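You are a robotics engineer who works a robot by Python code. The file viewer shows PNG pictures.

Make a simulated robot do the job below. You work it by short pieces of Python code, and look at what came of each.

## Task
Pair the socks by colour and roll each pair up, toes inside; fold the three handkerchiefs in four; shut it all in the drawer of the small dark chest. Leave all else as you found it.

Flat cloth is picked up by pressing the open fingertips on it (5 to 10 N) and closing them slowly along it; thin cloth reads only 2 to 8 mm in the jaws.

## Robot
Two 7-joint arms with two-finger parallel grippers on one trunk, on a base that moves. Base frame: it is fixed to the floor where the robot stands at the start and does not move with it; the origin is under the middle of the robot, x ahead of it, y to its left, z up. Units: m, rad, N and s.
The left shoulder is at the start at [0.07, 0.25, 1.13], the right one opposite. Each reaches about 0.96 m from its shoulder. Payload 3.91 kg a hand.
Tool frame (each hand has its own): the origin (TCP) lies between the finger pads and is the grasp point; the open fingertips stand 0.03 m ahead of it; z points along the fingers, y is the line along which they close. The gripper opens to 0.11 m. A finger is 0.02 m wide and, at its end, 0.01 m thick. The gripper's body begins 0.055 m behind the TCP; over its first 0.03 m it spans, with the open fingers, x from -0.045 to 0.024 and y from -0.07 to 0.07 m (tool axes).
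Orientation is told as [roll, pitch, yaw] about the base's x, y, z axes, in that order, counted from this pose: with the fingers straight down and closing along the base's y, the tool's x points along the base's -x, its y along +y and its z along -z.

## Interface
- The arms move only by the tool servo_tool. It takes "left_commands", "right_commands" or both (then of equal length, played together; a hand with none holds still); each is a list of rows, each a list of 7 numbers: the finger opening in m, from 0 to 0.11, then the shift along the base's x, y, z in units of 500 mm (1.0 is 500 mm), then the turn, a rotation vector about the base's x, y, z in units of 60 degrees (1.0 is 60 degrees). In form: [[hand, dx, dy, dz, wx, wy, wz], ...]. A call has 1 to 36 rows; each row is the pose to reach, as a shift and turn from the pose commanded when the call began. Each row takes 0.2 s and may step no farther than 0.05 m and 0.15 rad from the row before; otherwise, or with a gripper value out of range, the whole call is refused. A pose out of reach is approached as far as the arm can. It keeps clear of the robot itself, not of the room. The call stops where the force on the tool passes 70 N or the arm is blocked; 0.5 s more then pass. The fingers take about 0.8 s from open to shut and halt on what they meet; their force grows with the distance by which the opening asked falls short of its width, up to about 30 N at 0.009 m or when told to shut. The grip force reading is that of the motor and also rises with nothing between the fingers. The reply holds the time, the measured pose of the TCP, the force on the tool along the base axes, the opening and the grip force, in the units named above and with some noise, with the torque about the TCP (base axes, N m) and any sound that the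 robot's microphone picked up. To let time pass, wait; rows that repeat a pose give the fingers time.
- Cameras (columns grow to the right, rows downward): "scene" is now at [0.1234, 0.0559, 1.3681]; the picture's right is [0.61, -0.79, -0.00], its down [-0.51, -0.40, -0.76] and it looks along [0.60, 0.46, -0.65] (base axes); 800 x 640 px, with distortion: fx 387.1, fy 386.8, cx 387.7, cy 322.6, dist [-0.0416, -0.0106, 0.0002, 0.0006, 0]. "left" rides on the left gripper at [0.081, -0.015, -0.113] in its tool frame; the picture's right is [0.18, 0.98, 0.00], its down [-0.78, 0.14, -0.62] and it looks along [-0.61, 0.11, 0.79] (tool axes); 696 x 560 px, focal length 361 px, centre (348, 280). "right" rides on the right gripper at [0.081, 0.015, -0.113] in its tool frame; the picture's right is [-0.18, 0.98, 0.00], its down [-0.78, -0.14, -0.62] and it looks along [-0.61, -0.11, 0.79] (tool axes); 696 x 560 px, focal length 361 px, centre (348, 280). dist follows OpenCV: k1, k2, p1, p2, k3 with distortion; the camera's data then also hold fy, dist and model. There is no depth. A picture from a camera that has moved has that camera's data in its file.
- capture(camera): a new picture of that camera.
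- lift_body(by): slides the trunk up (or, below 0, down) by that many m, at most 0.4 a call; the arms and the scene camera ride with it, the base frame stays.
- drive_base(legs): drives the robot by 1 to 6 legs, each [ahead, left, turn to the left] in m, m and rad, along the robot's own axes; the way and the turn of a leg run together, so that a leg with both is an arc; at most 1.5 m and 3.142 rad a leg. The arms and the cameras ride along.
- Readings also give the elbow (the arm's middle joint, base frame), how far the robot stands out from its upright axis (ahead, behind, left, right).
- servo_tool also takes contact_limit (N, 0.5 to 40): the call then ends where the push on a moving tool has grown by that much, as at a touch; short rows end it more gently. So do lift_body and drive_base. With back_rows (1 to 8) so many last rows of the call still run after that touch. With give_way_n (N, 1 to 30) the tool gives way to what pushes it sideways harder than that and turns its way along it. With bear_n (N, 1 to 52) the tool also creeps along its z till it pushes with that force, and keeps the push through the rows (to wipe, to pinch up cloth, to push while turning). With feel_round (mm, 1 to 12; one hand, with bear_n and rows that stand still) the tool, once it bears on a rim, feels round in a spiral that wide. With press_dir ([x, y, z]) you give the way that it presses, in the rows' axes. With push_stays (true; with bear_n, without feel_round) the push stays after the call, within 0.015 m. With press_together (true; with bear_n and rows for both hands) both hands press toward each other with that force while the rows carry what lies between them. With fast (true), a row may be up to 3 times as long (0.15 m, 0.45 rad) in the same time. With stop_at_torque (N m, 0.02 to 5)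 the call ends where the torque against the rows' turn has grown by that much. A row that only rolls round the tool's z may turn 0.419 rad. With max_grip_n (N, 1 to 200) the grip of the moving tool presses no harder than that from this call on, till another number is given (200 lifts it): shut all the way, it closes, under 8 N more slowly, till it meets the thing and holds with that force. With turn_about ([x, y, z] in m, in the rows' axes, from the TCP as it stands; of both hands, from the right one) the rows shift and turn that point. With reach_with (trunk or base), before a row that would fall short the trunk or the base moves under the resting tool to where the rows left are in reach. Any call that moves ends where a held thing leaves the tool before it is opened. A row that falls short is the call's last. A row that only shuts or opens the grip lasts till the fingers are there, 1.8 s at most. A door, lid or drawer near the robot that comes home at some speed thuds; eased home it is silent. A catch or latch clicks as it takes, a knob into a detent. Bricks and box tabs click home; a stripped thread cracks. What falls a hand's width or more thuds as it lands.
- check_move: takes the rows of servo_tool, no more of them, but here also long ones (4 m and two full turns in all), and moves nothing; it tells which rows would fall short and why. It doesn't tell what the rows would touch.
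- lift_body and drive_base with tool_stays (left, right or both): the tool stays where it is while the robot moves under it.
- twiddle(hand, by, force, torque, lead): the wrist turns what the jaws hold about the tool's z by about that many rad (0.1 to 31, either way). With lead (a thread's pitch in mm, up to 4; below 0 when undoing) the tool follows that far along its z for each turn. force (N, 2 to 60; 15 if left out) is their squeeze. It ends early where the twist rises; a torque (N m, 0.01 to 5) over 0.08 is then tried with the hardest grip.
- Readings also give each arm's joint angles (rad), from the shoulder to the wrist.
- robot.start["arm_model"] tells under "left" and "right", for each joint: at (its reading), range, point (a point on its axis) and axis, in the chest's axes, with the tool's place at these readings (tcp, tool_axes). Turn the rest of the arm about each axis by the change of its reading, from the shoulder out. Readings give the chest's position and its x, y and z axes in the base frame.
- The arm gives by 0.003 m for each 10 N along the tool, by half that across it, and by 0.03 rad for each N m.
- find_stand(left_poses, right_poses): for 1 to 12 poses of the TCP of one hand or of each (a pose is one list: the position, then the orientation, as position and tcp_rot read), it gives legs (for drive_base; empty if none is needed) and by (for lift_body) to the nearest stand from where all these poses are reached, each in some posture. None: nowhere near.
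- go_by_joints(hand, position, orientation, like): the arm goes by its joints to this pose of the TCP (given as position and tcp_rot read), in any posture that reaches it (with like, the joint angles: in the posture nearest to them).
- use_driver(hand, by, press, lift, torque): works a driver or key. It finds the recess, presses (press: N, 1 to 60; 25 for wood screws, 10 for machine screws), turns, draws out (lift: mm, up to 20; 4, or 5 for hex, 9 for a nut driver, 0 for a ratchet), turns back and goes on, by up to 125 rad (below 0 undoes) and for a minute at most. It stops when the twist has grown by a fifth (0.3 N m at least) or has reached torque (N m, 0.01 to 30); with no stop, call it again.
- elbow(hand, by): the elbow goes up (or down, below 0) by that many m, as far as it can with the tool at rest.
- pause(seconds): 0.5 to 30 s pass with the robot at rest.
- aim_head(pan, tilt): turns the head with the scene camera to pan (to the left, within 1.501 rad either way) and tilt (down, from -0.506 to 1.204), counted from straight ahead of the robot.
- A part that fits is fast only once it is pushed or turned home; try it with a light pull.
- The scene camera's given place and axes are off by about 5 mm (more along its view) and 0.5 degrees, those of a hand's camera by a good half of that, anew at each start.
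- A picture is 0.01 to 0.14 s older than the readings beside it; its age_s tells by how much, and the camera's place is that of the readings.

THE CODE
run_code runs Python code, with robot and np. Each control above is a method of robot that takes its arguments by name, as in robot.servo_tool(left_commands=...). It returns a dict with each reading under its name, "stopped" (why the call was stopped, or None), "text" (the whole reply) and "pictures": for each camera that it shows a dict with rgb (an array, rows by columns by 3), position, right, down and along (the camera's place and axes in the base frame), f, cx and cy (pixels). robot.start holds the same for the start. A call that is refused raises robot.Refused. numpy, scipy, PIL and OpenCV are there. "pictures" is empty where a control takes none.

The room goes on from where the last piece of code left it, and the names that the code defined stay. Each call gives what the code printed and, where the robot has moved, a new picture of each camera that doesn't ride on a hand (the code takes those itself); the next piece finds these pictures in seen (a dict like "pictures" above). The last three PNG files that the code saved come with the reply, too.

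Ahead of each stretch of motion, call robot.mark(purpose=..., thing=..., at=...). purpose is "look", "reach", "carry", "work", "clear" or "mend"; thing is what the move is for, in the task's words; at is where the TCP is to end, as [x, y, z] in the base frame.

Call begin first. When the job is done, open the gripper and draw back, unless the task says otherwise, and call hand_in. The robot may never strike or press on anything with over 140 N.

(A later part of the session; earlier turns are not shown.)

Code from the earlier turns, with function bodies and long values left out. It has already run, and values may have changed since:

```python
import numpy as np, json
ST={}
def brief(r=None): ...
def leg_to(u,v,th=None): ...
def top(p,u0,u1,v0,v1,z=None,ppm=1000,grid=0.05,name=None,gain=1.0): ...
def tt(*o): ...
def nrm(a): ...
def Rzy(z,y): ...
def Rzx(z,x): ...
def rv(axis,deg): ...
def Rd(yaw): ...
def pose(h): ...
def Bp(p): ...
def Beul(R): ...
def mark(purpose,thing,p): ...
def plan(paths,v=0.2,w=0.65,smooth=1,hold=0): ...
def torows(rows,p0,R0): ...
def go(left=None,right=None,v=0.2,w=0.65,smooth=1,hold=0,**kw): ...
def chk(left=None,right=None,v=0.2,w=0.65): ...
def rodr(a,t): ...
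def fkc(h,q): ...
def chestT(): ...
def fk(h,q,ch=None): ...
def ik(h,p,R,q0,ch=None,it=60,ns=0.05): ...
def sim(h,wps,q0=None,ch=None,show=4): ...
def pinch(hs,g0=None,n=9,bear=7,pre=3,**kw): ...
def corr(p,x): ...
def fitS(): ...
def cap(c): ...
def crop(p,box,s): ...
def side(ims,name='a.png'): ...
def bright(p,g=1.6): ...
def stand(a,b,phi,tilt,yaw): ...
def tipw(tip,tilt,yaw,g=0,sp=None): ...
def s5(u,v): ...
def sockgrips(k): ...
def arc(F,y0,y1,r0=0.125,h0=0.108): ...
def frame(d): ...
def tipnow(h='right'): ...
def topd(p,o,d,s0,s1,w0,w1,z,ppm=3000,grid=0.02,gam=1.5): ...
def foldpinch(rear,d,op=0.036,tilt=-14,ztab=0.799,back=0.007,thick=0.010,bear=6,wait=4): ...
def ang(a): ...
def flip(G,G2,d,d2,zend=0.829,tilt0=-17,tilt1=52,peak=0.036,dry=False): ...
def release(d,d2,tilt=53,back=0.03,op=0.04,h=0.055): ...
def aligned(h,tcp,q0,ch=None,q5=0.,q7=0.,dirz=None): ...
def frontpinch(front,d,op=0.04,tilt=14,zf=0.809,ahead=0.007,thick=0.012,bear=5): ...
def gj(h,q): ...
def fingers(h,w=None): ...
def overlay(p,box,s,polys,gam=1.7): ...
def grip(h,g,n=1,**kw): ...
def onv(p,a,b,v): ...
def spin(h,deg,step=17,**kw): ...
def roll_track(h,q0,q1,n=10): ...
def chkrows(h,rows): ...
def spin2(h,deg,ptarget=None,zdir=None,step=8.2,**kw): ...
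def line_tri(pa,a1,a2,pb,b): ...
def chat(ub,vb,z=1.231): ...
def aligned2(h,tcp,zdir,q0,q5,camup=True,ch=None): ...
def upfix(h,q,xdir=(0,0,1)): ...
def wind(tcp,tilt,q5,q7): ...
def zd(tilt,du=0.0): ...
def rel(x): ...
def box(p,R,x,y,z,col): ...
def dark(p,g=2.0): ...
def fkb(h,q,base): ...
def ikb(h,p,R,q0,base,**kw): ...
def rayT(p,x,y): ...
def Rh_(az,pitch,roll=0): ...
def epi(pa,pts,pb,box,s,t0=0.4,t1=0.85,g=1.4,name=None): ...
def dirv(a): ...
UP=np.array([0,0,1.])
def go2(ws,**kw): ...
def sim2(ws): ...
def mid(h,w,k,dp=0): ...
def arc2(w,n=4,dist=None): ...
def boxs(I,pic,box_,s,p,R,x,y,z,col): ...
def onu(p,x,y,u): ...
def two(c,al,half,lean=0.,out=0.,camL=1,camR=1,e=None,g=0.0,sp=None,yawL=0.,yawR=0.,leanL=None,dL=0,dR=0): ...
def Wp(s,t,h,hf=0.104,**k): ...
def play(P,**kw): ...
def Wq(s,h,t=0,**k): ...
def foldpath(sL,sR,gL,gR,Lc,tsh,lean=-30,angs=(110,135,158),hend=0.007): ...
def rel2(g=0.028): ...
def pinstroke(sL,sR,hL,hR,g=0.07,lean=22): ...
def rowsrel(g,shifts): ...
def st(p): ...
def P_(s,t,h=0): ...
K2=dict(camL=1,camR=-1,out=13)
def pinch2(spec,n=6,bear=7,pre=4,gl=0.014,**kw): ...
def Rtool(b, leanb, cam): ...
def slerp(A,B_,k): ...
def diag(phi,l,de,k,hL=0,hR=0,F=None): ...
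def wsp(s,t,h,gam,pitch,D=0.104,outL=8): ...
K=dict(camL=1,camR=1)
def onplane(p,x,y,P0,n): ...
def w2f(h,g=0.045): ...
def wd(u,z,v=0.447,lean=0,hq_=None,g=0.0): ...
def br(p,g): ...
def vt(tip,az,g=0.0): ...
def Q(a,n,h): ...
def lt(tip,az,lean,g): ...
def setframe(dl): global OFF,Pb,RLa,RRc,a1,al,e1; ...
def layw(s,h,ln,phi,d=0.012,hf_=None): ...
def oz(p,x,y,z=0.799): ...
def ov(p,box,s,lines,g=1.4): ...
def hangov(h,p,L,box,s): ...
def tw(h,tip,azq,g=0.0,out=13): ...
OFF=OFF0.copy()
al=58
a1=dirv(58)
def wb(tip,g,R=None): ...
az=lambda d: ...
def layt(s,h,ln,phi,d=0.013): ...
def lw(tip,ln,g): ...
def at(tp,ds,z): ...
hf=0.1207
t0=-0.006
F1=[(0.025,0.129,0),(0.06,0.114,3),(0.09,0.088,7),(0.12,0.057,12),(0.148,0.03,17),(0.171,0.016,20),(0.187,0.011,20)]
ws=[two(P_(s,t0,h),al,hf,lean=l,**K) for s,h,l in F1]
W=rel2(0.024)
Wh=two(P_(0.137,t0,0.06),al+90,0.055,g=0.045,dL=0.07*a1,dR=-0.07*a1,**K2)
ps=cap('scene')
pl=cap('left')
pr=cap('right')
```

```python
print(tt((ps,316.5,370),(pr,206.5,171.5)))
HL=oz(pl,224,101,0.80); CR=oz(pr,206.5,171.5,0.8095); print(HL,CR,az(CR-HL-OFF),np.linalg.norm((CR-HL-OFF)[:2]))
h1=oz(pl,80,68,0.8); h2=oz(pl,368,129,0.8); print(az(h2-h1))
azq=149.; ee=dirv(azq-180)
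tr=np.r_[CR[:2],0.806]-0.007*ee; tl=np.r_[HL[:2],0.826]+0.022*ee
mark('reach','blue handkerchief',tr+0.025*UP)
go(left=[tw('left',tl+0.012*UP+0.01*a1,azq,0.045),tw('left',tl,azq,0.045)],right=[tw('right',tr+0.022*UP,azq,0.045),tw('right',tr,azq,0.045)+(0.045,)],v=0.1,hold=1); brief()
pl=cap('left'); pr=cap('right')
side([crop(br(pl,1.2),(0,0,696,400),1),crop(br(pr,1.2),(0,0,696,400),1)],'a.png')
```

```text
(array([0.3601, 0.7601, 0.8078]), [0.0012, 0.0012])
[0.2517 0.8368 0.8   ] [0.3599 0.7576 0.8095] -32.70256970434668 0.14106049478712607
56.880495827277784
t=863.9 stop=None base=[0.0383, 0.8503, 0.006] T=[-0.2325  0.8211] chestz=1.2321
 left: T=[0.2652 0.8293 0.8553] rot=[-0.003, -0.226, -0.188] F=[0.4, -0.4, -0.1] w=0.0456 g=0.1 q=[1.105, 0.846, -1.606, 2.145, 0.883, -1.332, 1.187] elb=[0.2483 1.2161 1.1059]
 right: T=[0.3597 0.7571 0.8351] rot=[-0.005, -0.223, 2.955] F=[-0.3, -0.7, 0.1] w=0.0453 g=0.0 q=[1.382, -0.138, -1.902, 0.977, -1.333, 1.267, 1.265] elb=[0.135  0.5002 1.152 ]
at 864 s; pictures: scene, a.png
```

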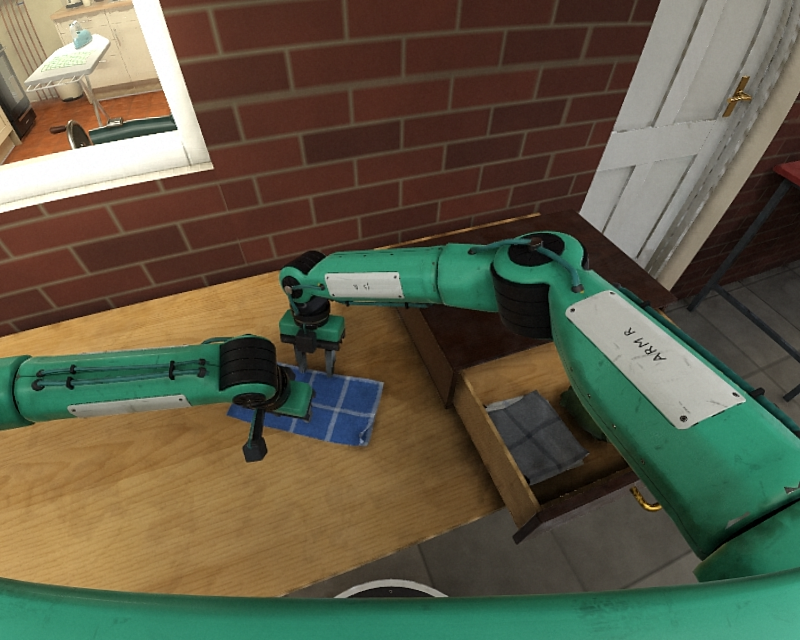

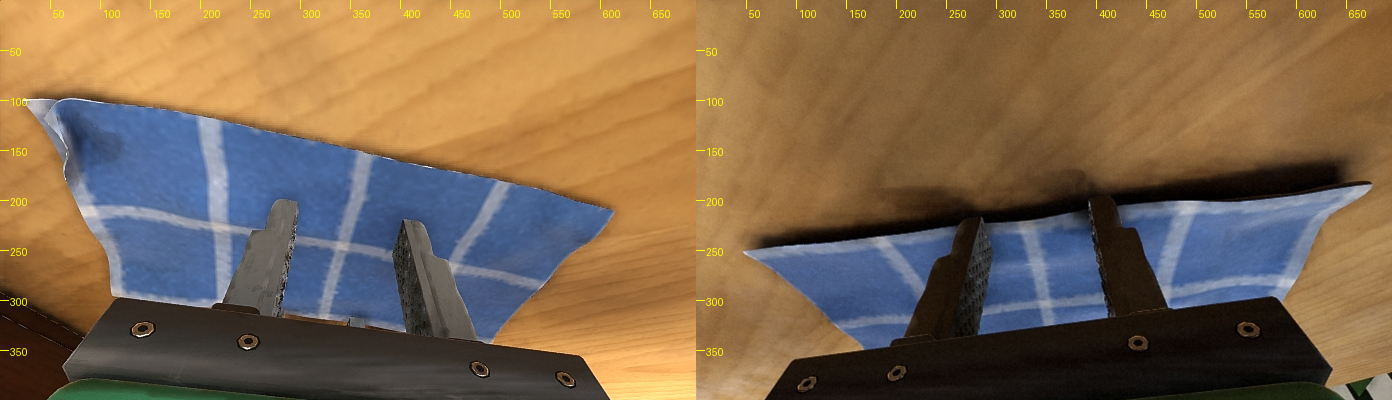

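```python
r=pinch2({'right':[0,0,0]},n=6,bear=9,pre=4,press_dir=[0,0,-1],max_grip_n=26); brief()
w=ST['right_width']
if 0.0012<w<0.005:
    p,R=pose('right')
    mark('work','blue handkerchief',p+0.035*UP+0.004*ee)
    go(right=[(p+0.035*UP+0.004*ee,R,0.0)],v=0.05,hold=1); brief()
pl=cap('left'); pr=cap('right')
side([crop(br(pl,1.2),(0,0,696,400),1),crop(br(pr,1.2),(0,0,696,400),1)],'a.png')
side([crop(br(pl,1.3),(230,110,470,310),4.2)],'b.png')
```

```text
t=872.9 stop=None base=[0.0383, 0.8503, 0.006] T=[-0.2325  0.8211] chestz=1.2322
 left: T=[0.2646 0.8291 0.8556] rot=[-0.003, -0.226, -0.188] F=[0.5, -0.4, -0.2] w=0.0456 g=0.0 q=[1.105, 0.845, -1.606, 2.143, 0.885, -1.332, 1.185] elb=[0.2491 1.2159 1.1058]
 right: T=[0.3605 0.7583 0.8285] rot=[-0.009, -0.224, 2.956] F=[-1.1, 0.6, 9.4] w=0.0021 g=29.9 q=[1.368, -0.147, -1.902, 0.955, -1.337, 1.26, 1.251] elb=[0.1341 0.5036 1.147 ]
t=874.5 stop=None base=[0.0383, 0.8503, 0.006] T=[-0.2325  0.8211] chestz=1.2322
 left: T=[0.2651 0.829  0.8554] rot=[-0.003, -0.226, -0.188] F=[0.6, -0.6, -0.2] w=0.0456 g=0.1 q=[1.105, 0.845, -1.606, 2.145, 0.883, -1.332, 1.187] elb=[0.2491 1.2159 1.1058]
 right: T=[0.3633 0.7552 0.8604] rot=[-0.003, -0.224, 2.955] F=[-0.1, -0.5, -0.2] w=0.0021 g=29.4 q=[1.419, -0.126, -1.881, 1.004, -1.321, 1.295, 1.278] elb=[0.1369 0.4942 1.1671]
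at 875 s; pictures: scene, a.png, b.png
```

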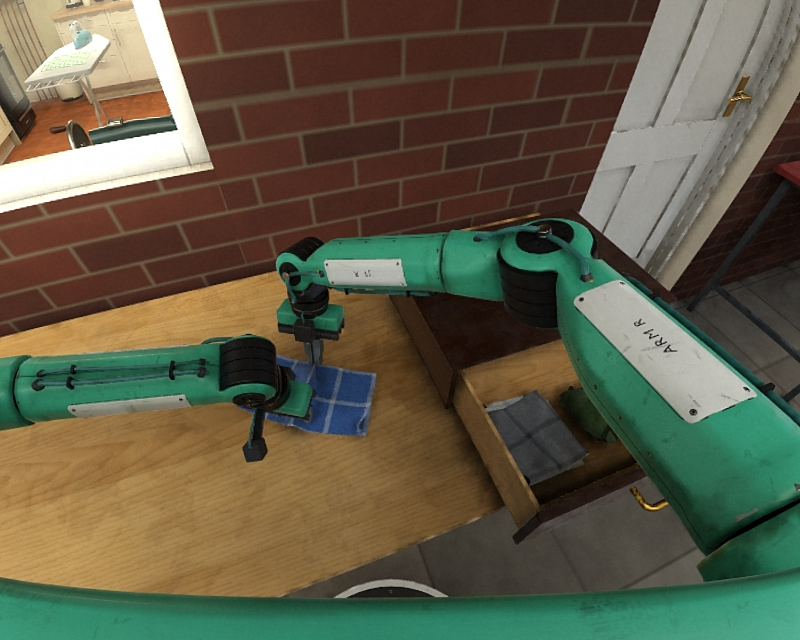

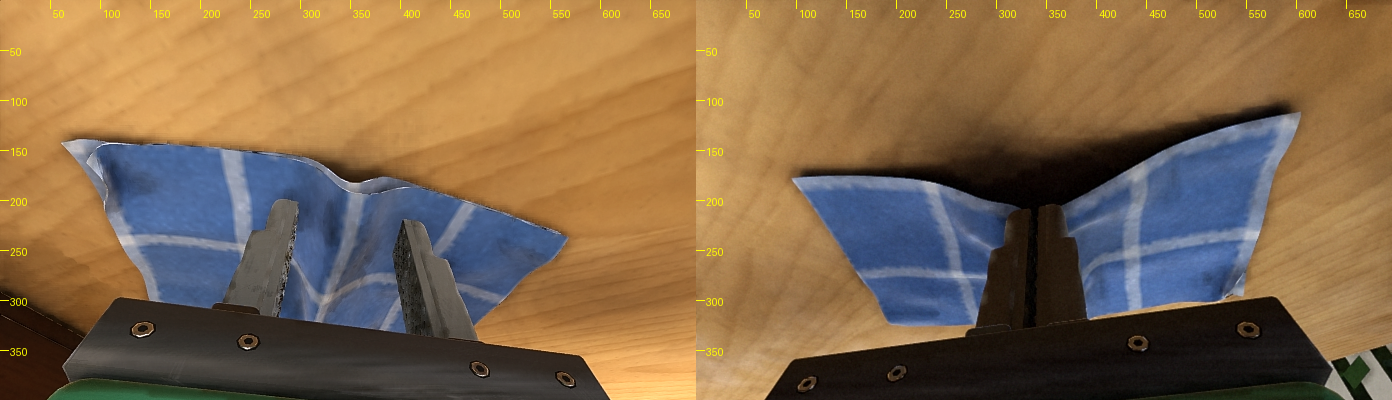

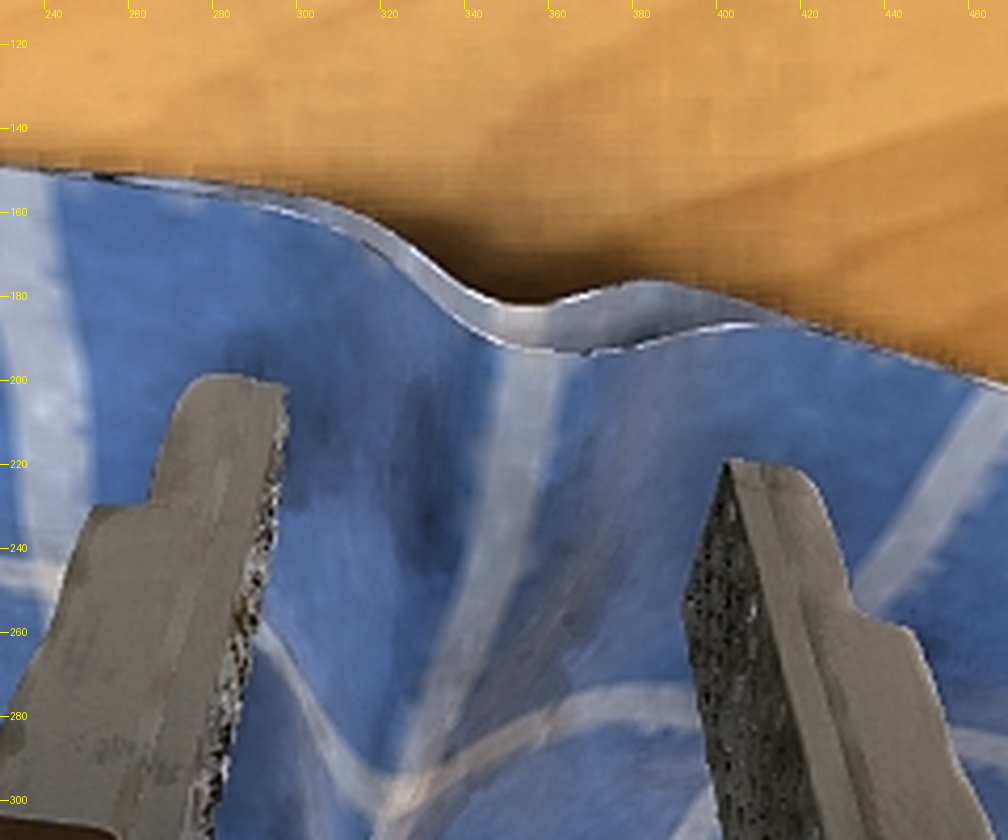

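```python
aa=dirv(azq-90)
h1=oz(pl,295,157,0.801); h2=oz(pl,410,185,0.801); hm=(h1+h2)/2; tp=tipnow('left')
c1=oz(pl,61,143,0.80); c2=oz(pl,567,237,0.80); cs=oz(pl,348,182,0.809)
print((tp-hm)@ee,((c1+c2)/2-tp)@aa,(cs-tp)@aa)
da=0.5*(((c1+c2)/2-tp)@aa+(cs-tp)@aa)
tl=tp+((hm-tp)@ee+0.016)*ee+da*aa; tl[2]=0.805
mark('reach','blue handkerchief',tl+0.025*UP)
go(left=[tw('left',tl+0.008*UP,azq,0.045),tw('left',tl,azq,0.045)],v=0.045,smooth=0)
r=pinch2({'left':[0,0,0]},n=5,bear=7,pre=3,press_dir=[0,0,-1],max_grip_n=26); brief()
pl=cap('left'); pr=cap('right')
side([crop(br(pl,1.2),(0,0,696,400),1),crop(br(pr,1.2),(0,0,696,400),1)],'a.png')
side([crop(br(pl,1.4),(250,130,450,280),5)],'b.png')
tL=tipnow('left')+OFF; tR=tipnow('right'); print(tL,tR,np.linalg.norm(tL-tR),az(tL-tR))
```

```text
0.01329353515311498 -0.006747853814147815 -0.00265781905019904
t=878.4 stop=None base=[0.0383, 0.8503, 0.006] T=[-0.2325  0.8211] chestz=1.2323
 left: T=[0.2652 0.8229 0.8307] rot=[0.005, -0.231, -0.19] F=[1.8, 0.5, 7.0] w=0.003 g=29.9 q=[1.065, 0.813, -1.62, 2.1, 0.831, -1.312, 1.192] elb=[0.2477 1.2066 1.091 ]
 right: T=[0.363  0.7555 0.8603] rot=[-0.003, -0.224, 2.955] F=[-1.0, -0.5, -0.7] w=0.0021 g=29.8 q=[1.417, -0.127, -1.881, 1.004, -1.319, 1.295, 1.278] elb=[0.1369 0.494  1.166 ]
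[0.2607 0.8165 0.8035] [0.3573 0.759  0.831 ] 0.11574206826306258 149.25278132273536
at 878 s; pictures: scene, a.png, b.png
```

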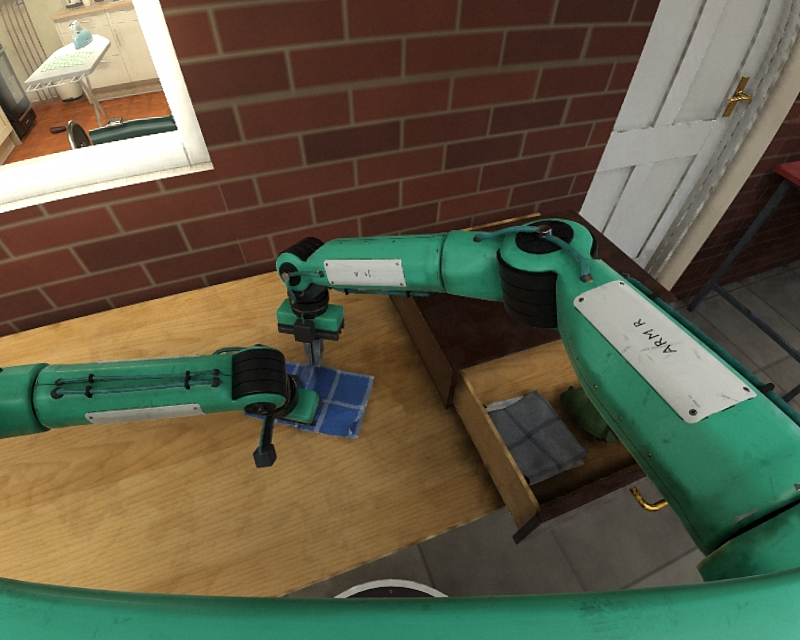

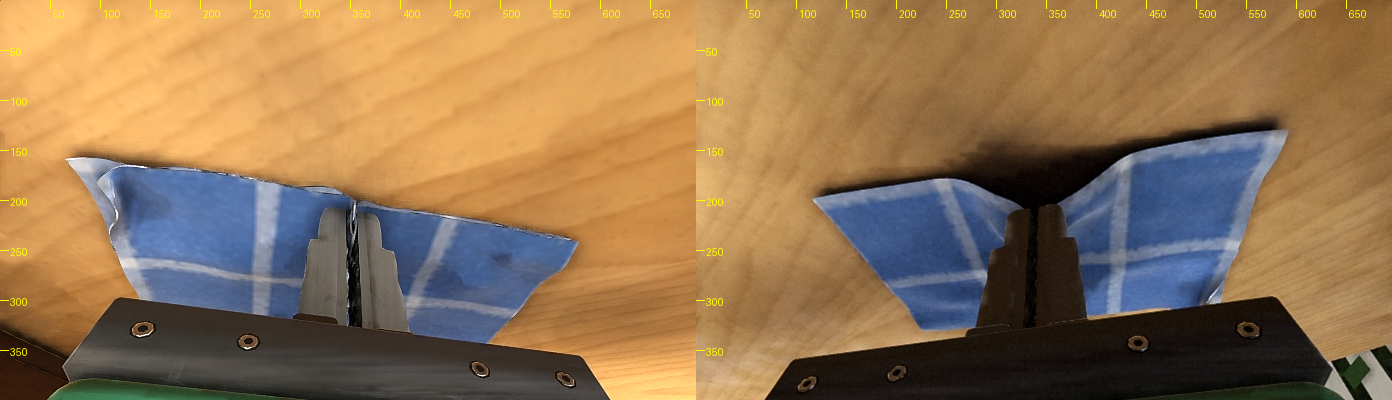

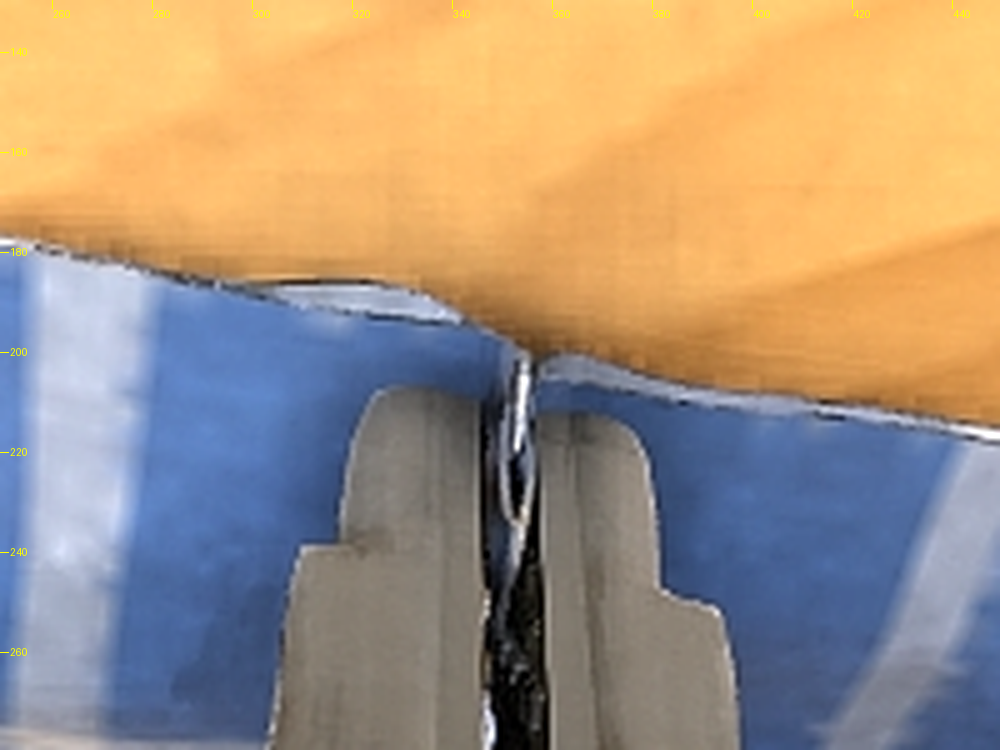

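```python
print([np.round((oz(pl,*xy,0.801)-tipnow('left'))@aa,4) for xy in((66,158),(578,241))],[np.round((oz(pr,*xy,0.806)-tipnow('right'))@aa,4) for xy in((117,199),(591,130))])
hq=0.0548
c=(tL+tR)/2; c[2]=0.798
ws=[two(c+0.036*UP,149,hq,**K2),two(c+0.08*UP,148,hq,**K2),two(c+0.165*UP+np.array([-0.005,-0.005,0]),146,hq,**K2)]
mark('work','blue handkerchief',ws[-1]['right'][0])
go2(ws,v=0.08,hold=1); brief()
ps=cap('scene'); pl=cap('left'); pr=cap('right')
side([crop(br(pl,1.3),(220,40,480,300),2.3),crop(br(pr,1.4),(220,40,480,300),2.3)],'a.png')
side([crop(br(ps,1.5),(200,270,400,450),5)],'c.png')
```

```text
[np.float64(-0.1135), np.float64(0.1042)] [np.float64(0.1088), np.float64(-0.1124)]
t=882.2 stop=None base=[0.0383, 0.8503, 0.006] T=[-0.2325  0.8211] chestz=1.2331
 left: T=[0.262  0.8201 0.987 ] rot=[-0.004, -0.22, -0.236] F=[0.4, -0.6, -0.4] w=0.003 g=29.6 q=[1.293, 0.852, -1.443, 2.265, 1.175, -1.531, 1.152] elb=[0.2667 1.2115 1.1592]
 right: T=[0.3557 0.7484 0.992 ] rot=[0.0, -0.225, 2.904] F=[0.1, -0.4, 0.2] w=0.0021 g=30.0 q=[1.609, -0.042, -1.78, 1.185, -1.232, 1.415, 1.419] elb=[0.1351 0.4595 1.245 ]
at 882 s; pictures: scene, a.png, c.png
```

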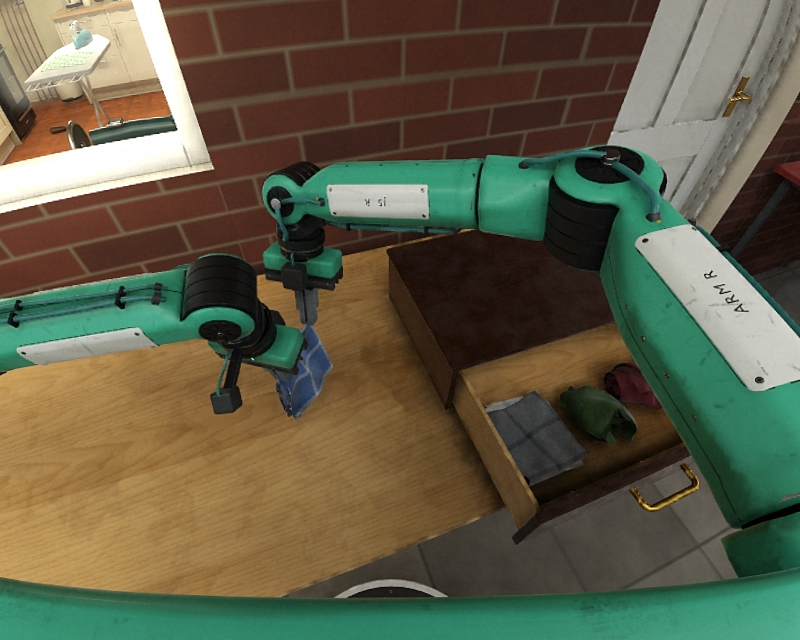

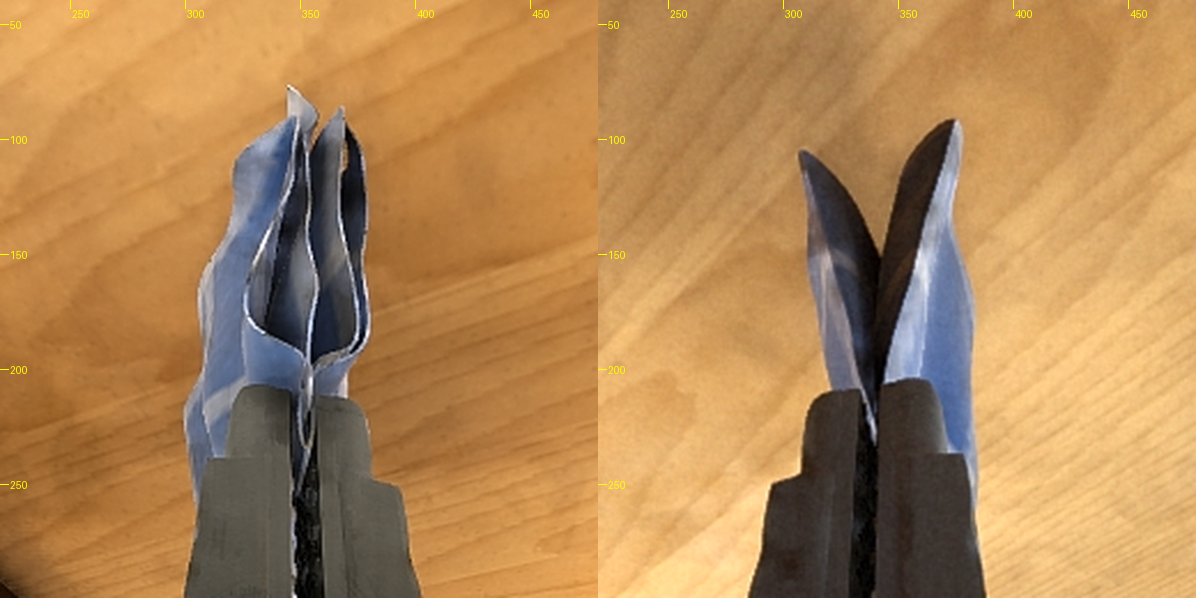

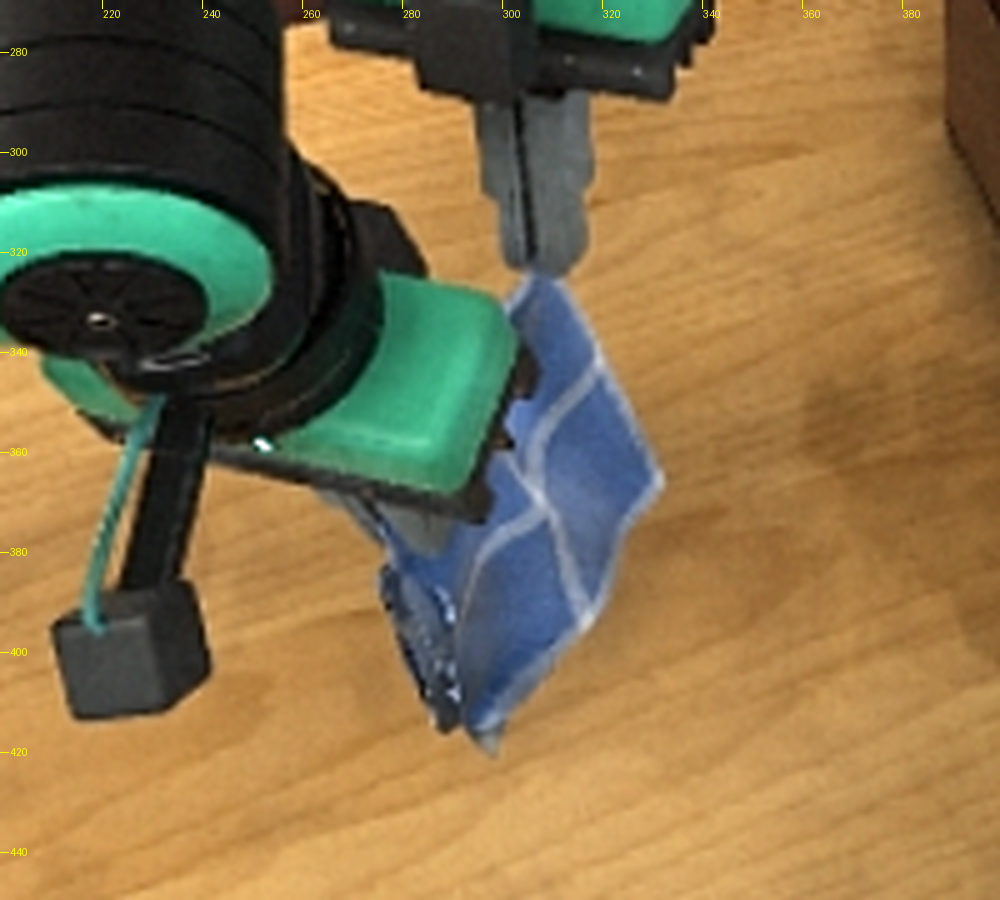

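```python
hq=0.052
ws=[two([0.25,0.71,1.05],125,0.0545,**K2), two([0.16,0.59,1.068],102,0.053,**K2), wd(0.13,1.062), wd(0.137,1.018,v=0.445), wd(0.154,0.978,v=0.445)]
mark('carry','blue handkerchief',ws[-1]['right'][0])
go2(ws,v=0.14,w=0.5,hold=2); brief()
ps=cap('scene'); pl=cap('left'); pr=cap('right')
side([crop(br(pl,1.5),(120,0,580,400),1.4),crop(br(pr,1.5),(120,0,580,400),1.4)],'a.png')
side([crop(br(ps,1.7),(440,280,660,520),4)],'c.png')
```

```text
t=888.1 stop=None base=[0.0383, 0.8503, 0.006] T=[-0.2325  0.8211] chestz=1.2324
 left: T=[0.1646 0.5025 1.0056] rot=[0.004, -0.155, -1.225] F=[0.5, -0.2, -0.4] w=0.003 g=30.3 q=[1.431, 0.016, -1.524, 1.646, 1.37, -1.482, 0.391] elb=[0.2848 0.8839 1.1779]
 right: T=[0.1537 0.3837 1.0069] rot=[-0.003, -0.297, 1.916] F=[-0.3, -0.3, -0.1] w=0.0021 g=30.4 q=[1.756, 1.075, -1.911, 1.957, -1.29, 1.227, 2.026] elb=[-0.1757  0.1687  1.2639]
at 889 s; pictures: scene, a.png, c.png
```

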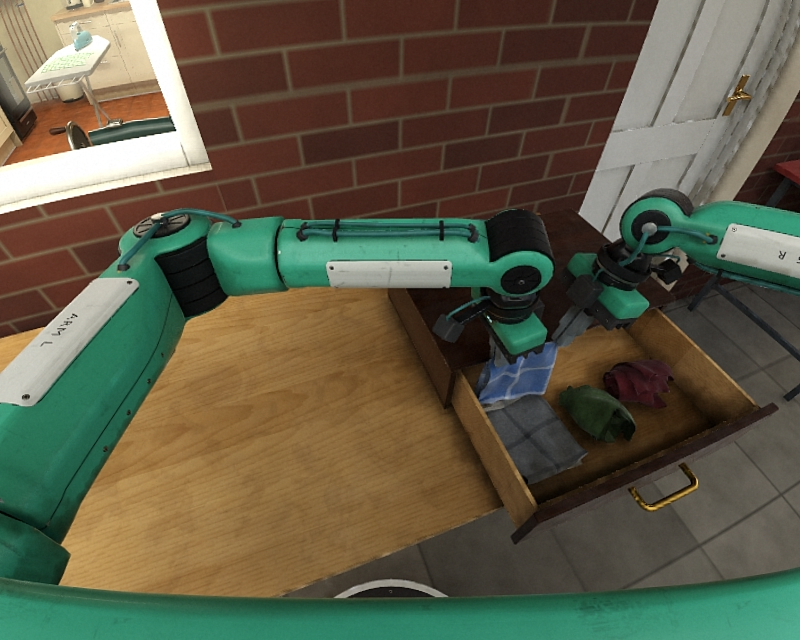

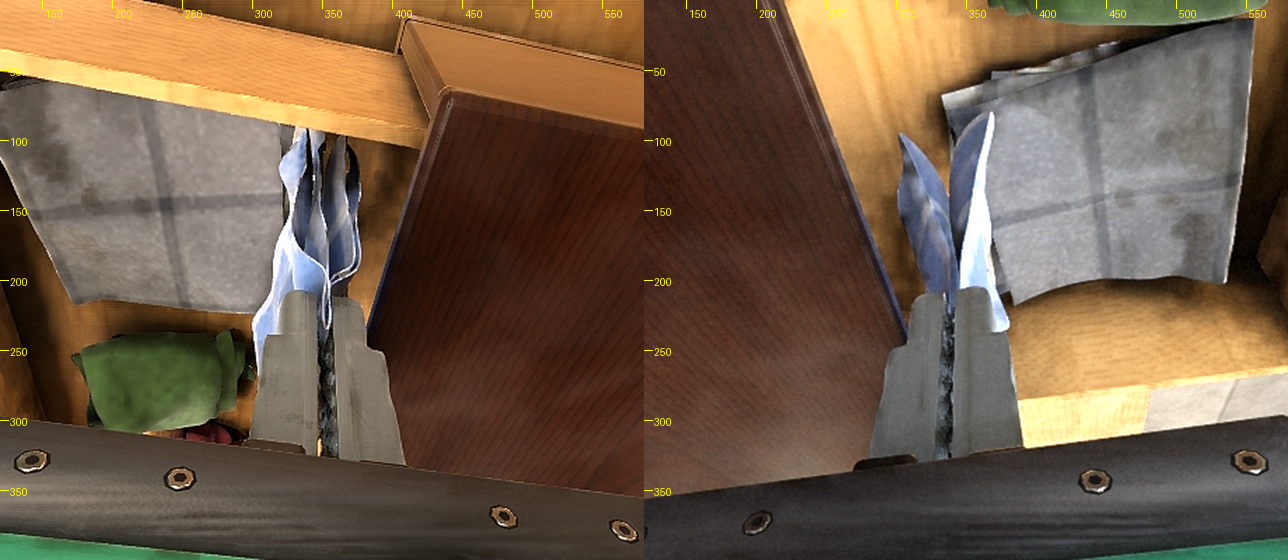

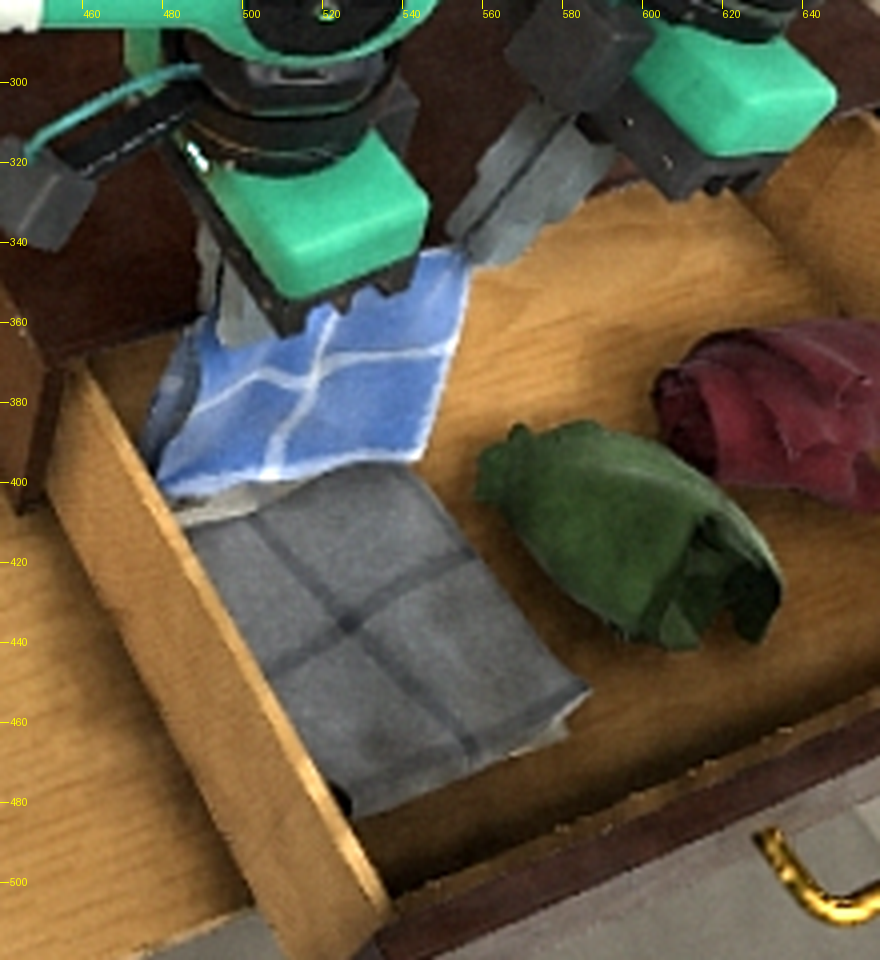

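```python
ws=[wd(u,z,v=0.445) for u,z in((0.154,0.961),(0.127,0.950),(0.10,0.929),(0.073,0.901),(0.05,0.877),(0.031,0.864))]
mark('carry','blue handkerchief',ws[-1]['right'][0])
go2(ws,v=0.085,hold=1); brief()
ps=cap('scene'); pl=cap('left'); pr=cap('right')
side([crop(br(pl,1.6),(120,0,696,400),1.15),crop(br(pr,1.6),(0,0,576,400),1.15)],'a.png')
```

```text
t=892.2 stop=None base=[0.0383, 0.8503, 0.006] T=[-0.2325  0.8211] chestz=1.2331
 left: T=[0.0416 0.5068 0.892 ] rot=[0.002, -0.159, -1.215] F=[0.6, -1.0, -0.2] w=0.003 g=30.4 q=[1.25, -0.108, -1.714, 1.738, 1.134, -1.398, 0.667] elb=[0.2471 0.8457 1.1059]
 right: T=[0.031  0.3846 0.8929] rot=[-0.003, -0.299, 1.925] F=[0.0, -0.3, 0.1] w=0.0021 g=29.8 q=[1.574, 1.302, -2.059, 2.175, -1.576, 1.023, 2.025] elb=[-0.2657  0.1609  1.2241]
at 892 s; pictures: scene, a.png
```

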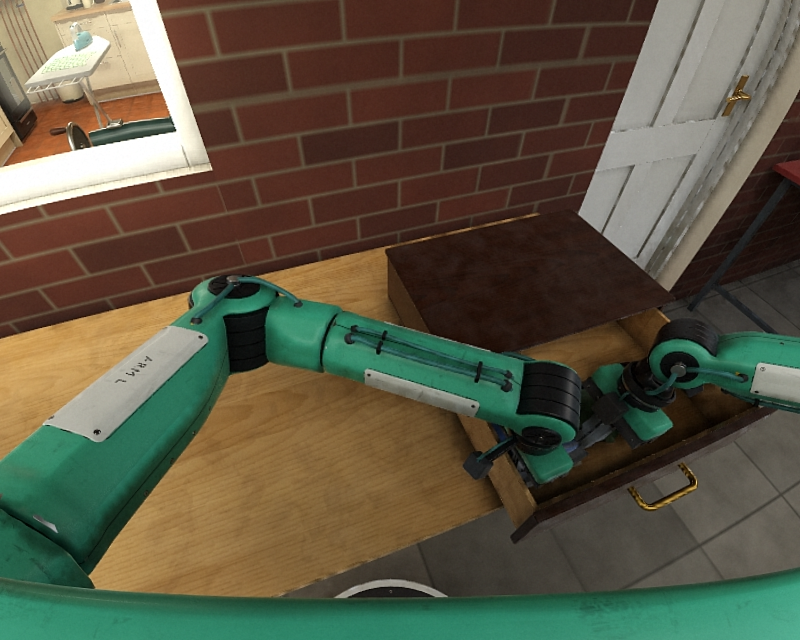

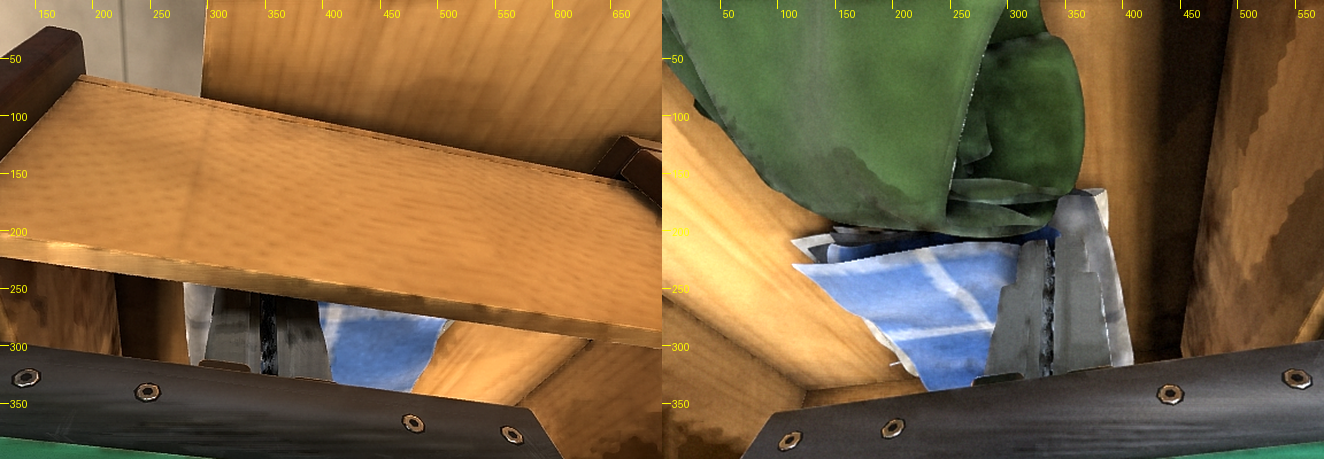

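```python
ws=[wd(0.030,0.865,v=0.445,g=0.012),wd(0.028,0.871,v=0.445,g=0.024),wd(0.028,0.905,v=0.445,g=0.026),wd(0.04,0.985,v=0.45,hq_=0.058,g=0.028)]
mark('clear','blue handkerchief',ws[-1]['right'][0])
go2(ws,v=0.09,smooth=0,hold=1); brief()
ps=cap('scene'); pl=cap('left'); pr=cap('right')
side([crop(br(pl,1.4),(220,60,560,300),2),crop(br(pr,1.4),(130,20,470,280),2)],'a.png')
side([crop(br(ps,1.7),(440,330,700,520),4)],'c.png')
```

```text
t=894.5 stop=None base=[0.0383, 0.8503, 0.006] T=[-0.2325  0.8211] chestz=1.2309
 left: T=[0.0513 0.5161 1.0119] rot=[0.0, -0.159, -1.224] F=[0.5, -0.6, -0.6] w=0.0279 g=0.1 q=[1.407, -0.087, -1.525, 1.834, 1.326, -1.546, 0.675] elb=[0.2669 0.8469 1.1679]
 right: T=[0.04   0.3835 1.0134] rot=[0.007, -0.295, 1.923] F=[-0.7, -0.6, -0.1] w=0.0279 g=0.1 q=[1.81, 1.356, -1.937, 2.243, -1.351, 1.297, 2.051] elb=[-0.2868  0.162   1.2489]
at 895 s; pictures: scene, a.png, c.png
```

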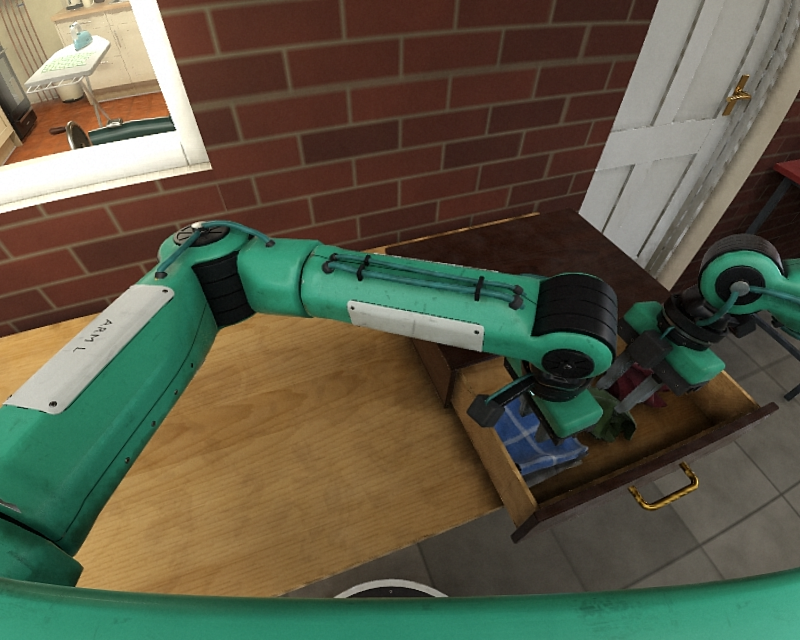

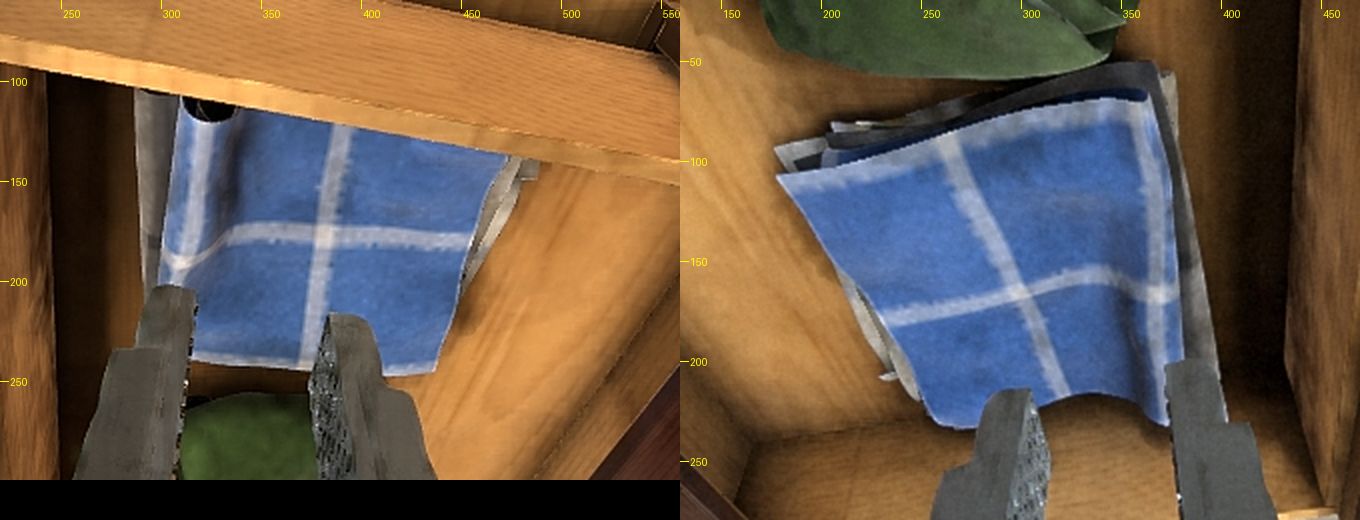

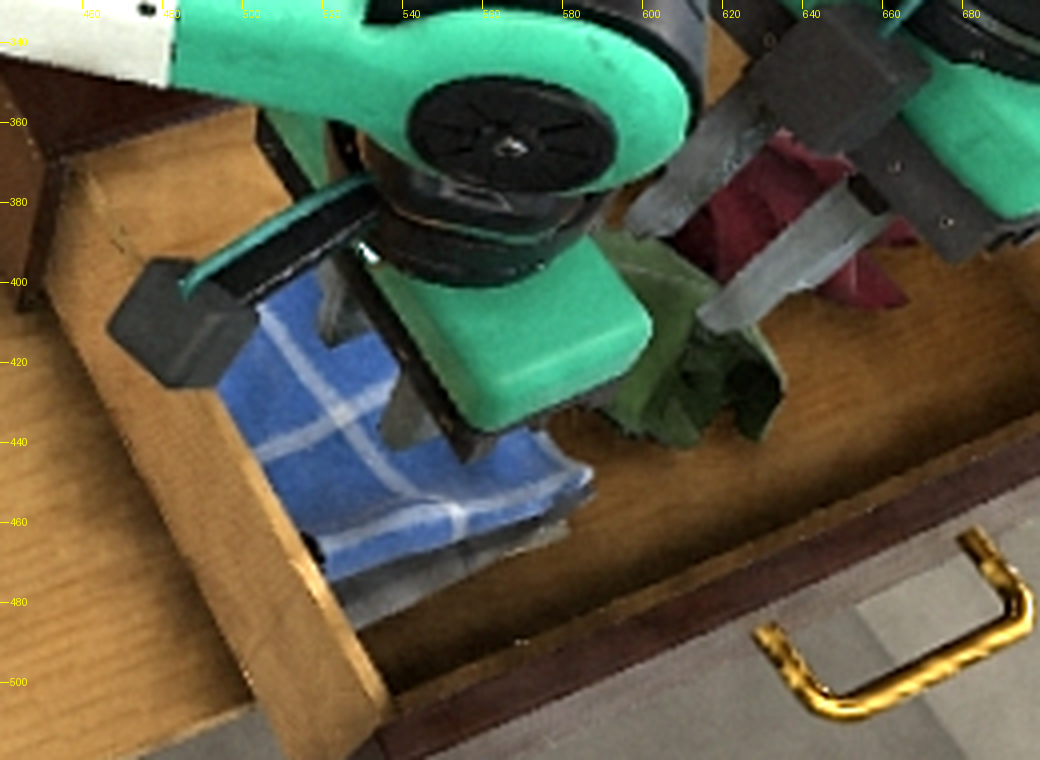

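```python
print('fold crest',tt((ps,554,456.5),(pr,368,167)),tt((ps,554,456.5),(pl,310,191)),tt((pl,310,191),(pr,368,167)))
print('centre',tt((ps,525,432),(pr,299,165)),tt((pl,381,177),(pr,299,165)))
print('far right corner',tt((pl,437,246),(pr,178,107)))
print('fold right end',tt((ps,587,448),(pr,361,69)))
side([top(pr,-0.03,0.19,0.35,0.56,z=0.85,ppm=2800,grid=0.02,gain=1.4),top(pl,-0.03,0.19,0.35,0.56,z=0.85,ppm=2800,grid=0.02,gain=1.4)],'b.png')
```

```text
fold crest (array([0.026 , 0.4537, 0.8666]), [0.0007, 0.0007]) (array([0.0274, 0.4522, 0.8664]), [0.0013, 0.0013]) (array([0.0267, 0.4521, 0.8683]), [0.0013, 0.0013])
centre (array([0.0846, 0.4598, 0.8402]), [0.0019, 0.0019]) (array([0.0833, 0.4587, 0.8411]), [0.0009, 0.0009])
far right corner (array([0.1553, 0.3938, 0.8392]), [0.0015, 0.0015])
fold right end (array([0.0211, 0.3877, 0.853 ]), [0.0007, 0.0007])
at 895 s; pictures: b.png
```

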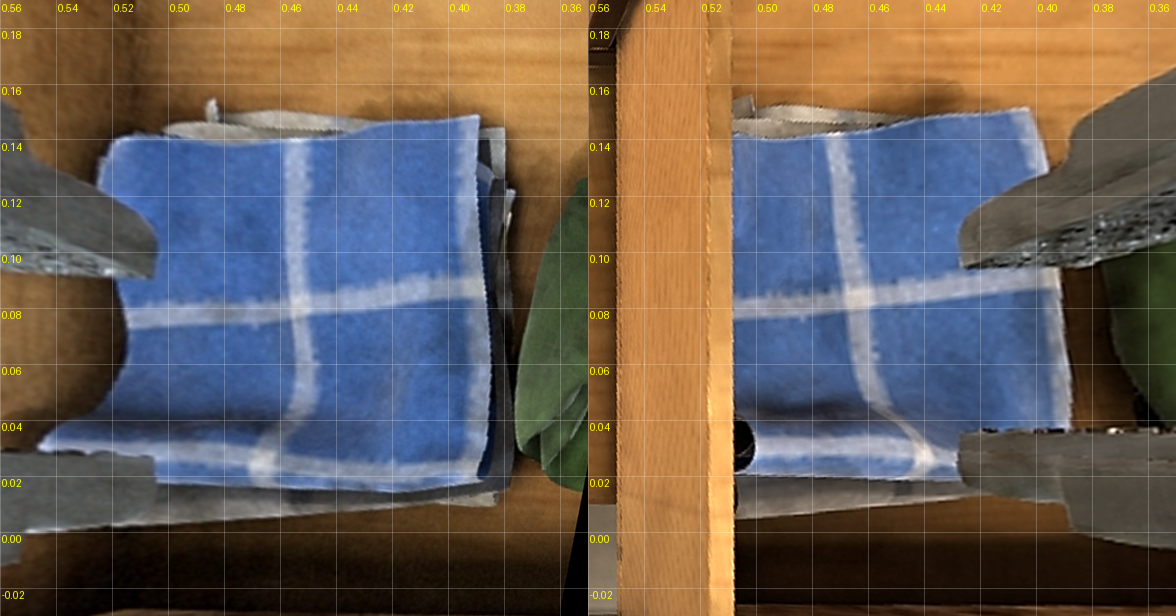

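```python
def wl_(tip,lean,out=4,g=0.0):
    R=two([0,0,0],90,0.05,camL=1,camR=-1,out=out,lean=lean)['left'][1]; return (np.array(tip,float)-0.03*R[:,2],R,g)
def wr_(tip,lean=-16,out=17,g=0.0):
    R=two([0,0,0],90,0.05,camL=1,camR=-1,out=out,lean=lean)['right'][1]; return (np.array(tip,float)-0.03*R[:,2],R,g)
wl=[wl_([0.048,0.492,0.93],7,5,0.012),wl_([0.040,0.484,0.878],11,3,0.006)]
wl2=[wl_([0.024,0.484,0.856],11,3,0.006),wl_([0.019,0.484,0.838],11,3,0.006)]
wr=[wr_([-0.04,0.35,0.99],-6,17,0.015),wr_([-0.112,0.327,0.96],-16,17,0.0)]
wr2=[wr_([-0.112,0.327,0.872]),wr_([0.0,0.327,0.872]),wr_([0.13,0.327,0.872])]
sim('left',wl+wl2); sim('right',wr+wr2)
print(robot.check_move(left_commands=torows(wl+wl2,*pose('left')),right_commands=torows(wr+[wr[-1]]*2,*pose('right')))['text'][:300])
print(robot.check_move(right_commands=torows(wr+wr2,*pose('right')))['text'][:300])
for z in (0.878,0.883,0.888): print(z,oz(ps,668,497,z),oz(ps,645,506,z),oz(ps,694,484,z))
```

```text
[0.052 0.495 0.96 ] q [ 1.34 -0.12 -1.59  1.67  1.4  -1.46  0.56] err 0.000 0.00 elb [0.25 0.83 1.14]
   [0.046 0.486 0.907] q [ 1.26 -0.14 -1.64  1.57  1.41 -1.4   0.49] err 0.000 0.00 elb [0.24 0.83 1.11]
   [0.03  0.486 0.885] q [ 1.23 -0.16 -1.68  1.56  1.37 -1.38  0.51] err 0.000 0.00 elb [0.23 0.82 1.1 ]
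   [0.025 0.486 0.867] q [ 1.2  -0.17 -1.7   1.55  1.35 -1.36  0.51] err 0.000 0.00 elb [0.23 0.82 1.09]
   [-0.043  0.341  1.019] q [ 1.74  1.71 -1.82  2.36 -1.4   1.34  1.83] err 0.000 0.00 elb [-0.42  0.19  1.22]
   [-0.12   0.318  0.988] q [ 1.6   2.06 -1.83  2.41 -1.44  1.16  1.47] err 0.000 0.00 elb [-0.54  0.27  1.22]
   [-0.12   0.318  0.9  ] q [ 1.43  1.94 -2.01  2.33 -1.6   0.85  1.45] err 0.000 0.00 elb [-0.5   0.24  1.24]
   [-0.008  0.318  0.9  ] q [ 1.38  1.61 -1.88  2.2  -1.6   0.84  1.69] err 0.000 0.00 elb [-0.39  0.18  1.22]
   [0.122 0.318 0.9  ] q [ 1.34  1.29 -1.72  1.95 -1.55  0.9   1.78] err 0.000 0.00 elb [-0.26  0.16  1.2 ]
every row is in reach
every row is in reach
0.878 [-0.0896  0.341   0.878 ] [-0.086   0.3818  0.878 ] [-0.0909  0.2896  0.878 ]
0.883 [-0.0897  0.3448  0.883 ] [-0.0862  0.3852  0.883 ] [-0.091   0.2938  0.883 ]
0.888 [-0.0898  0.3485  0.888 ] [-0.0863  0.3886  0.888 ] [-0.0911  0.298   0.888 ]
at 895 s; pictures: scene
```

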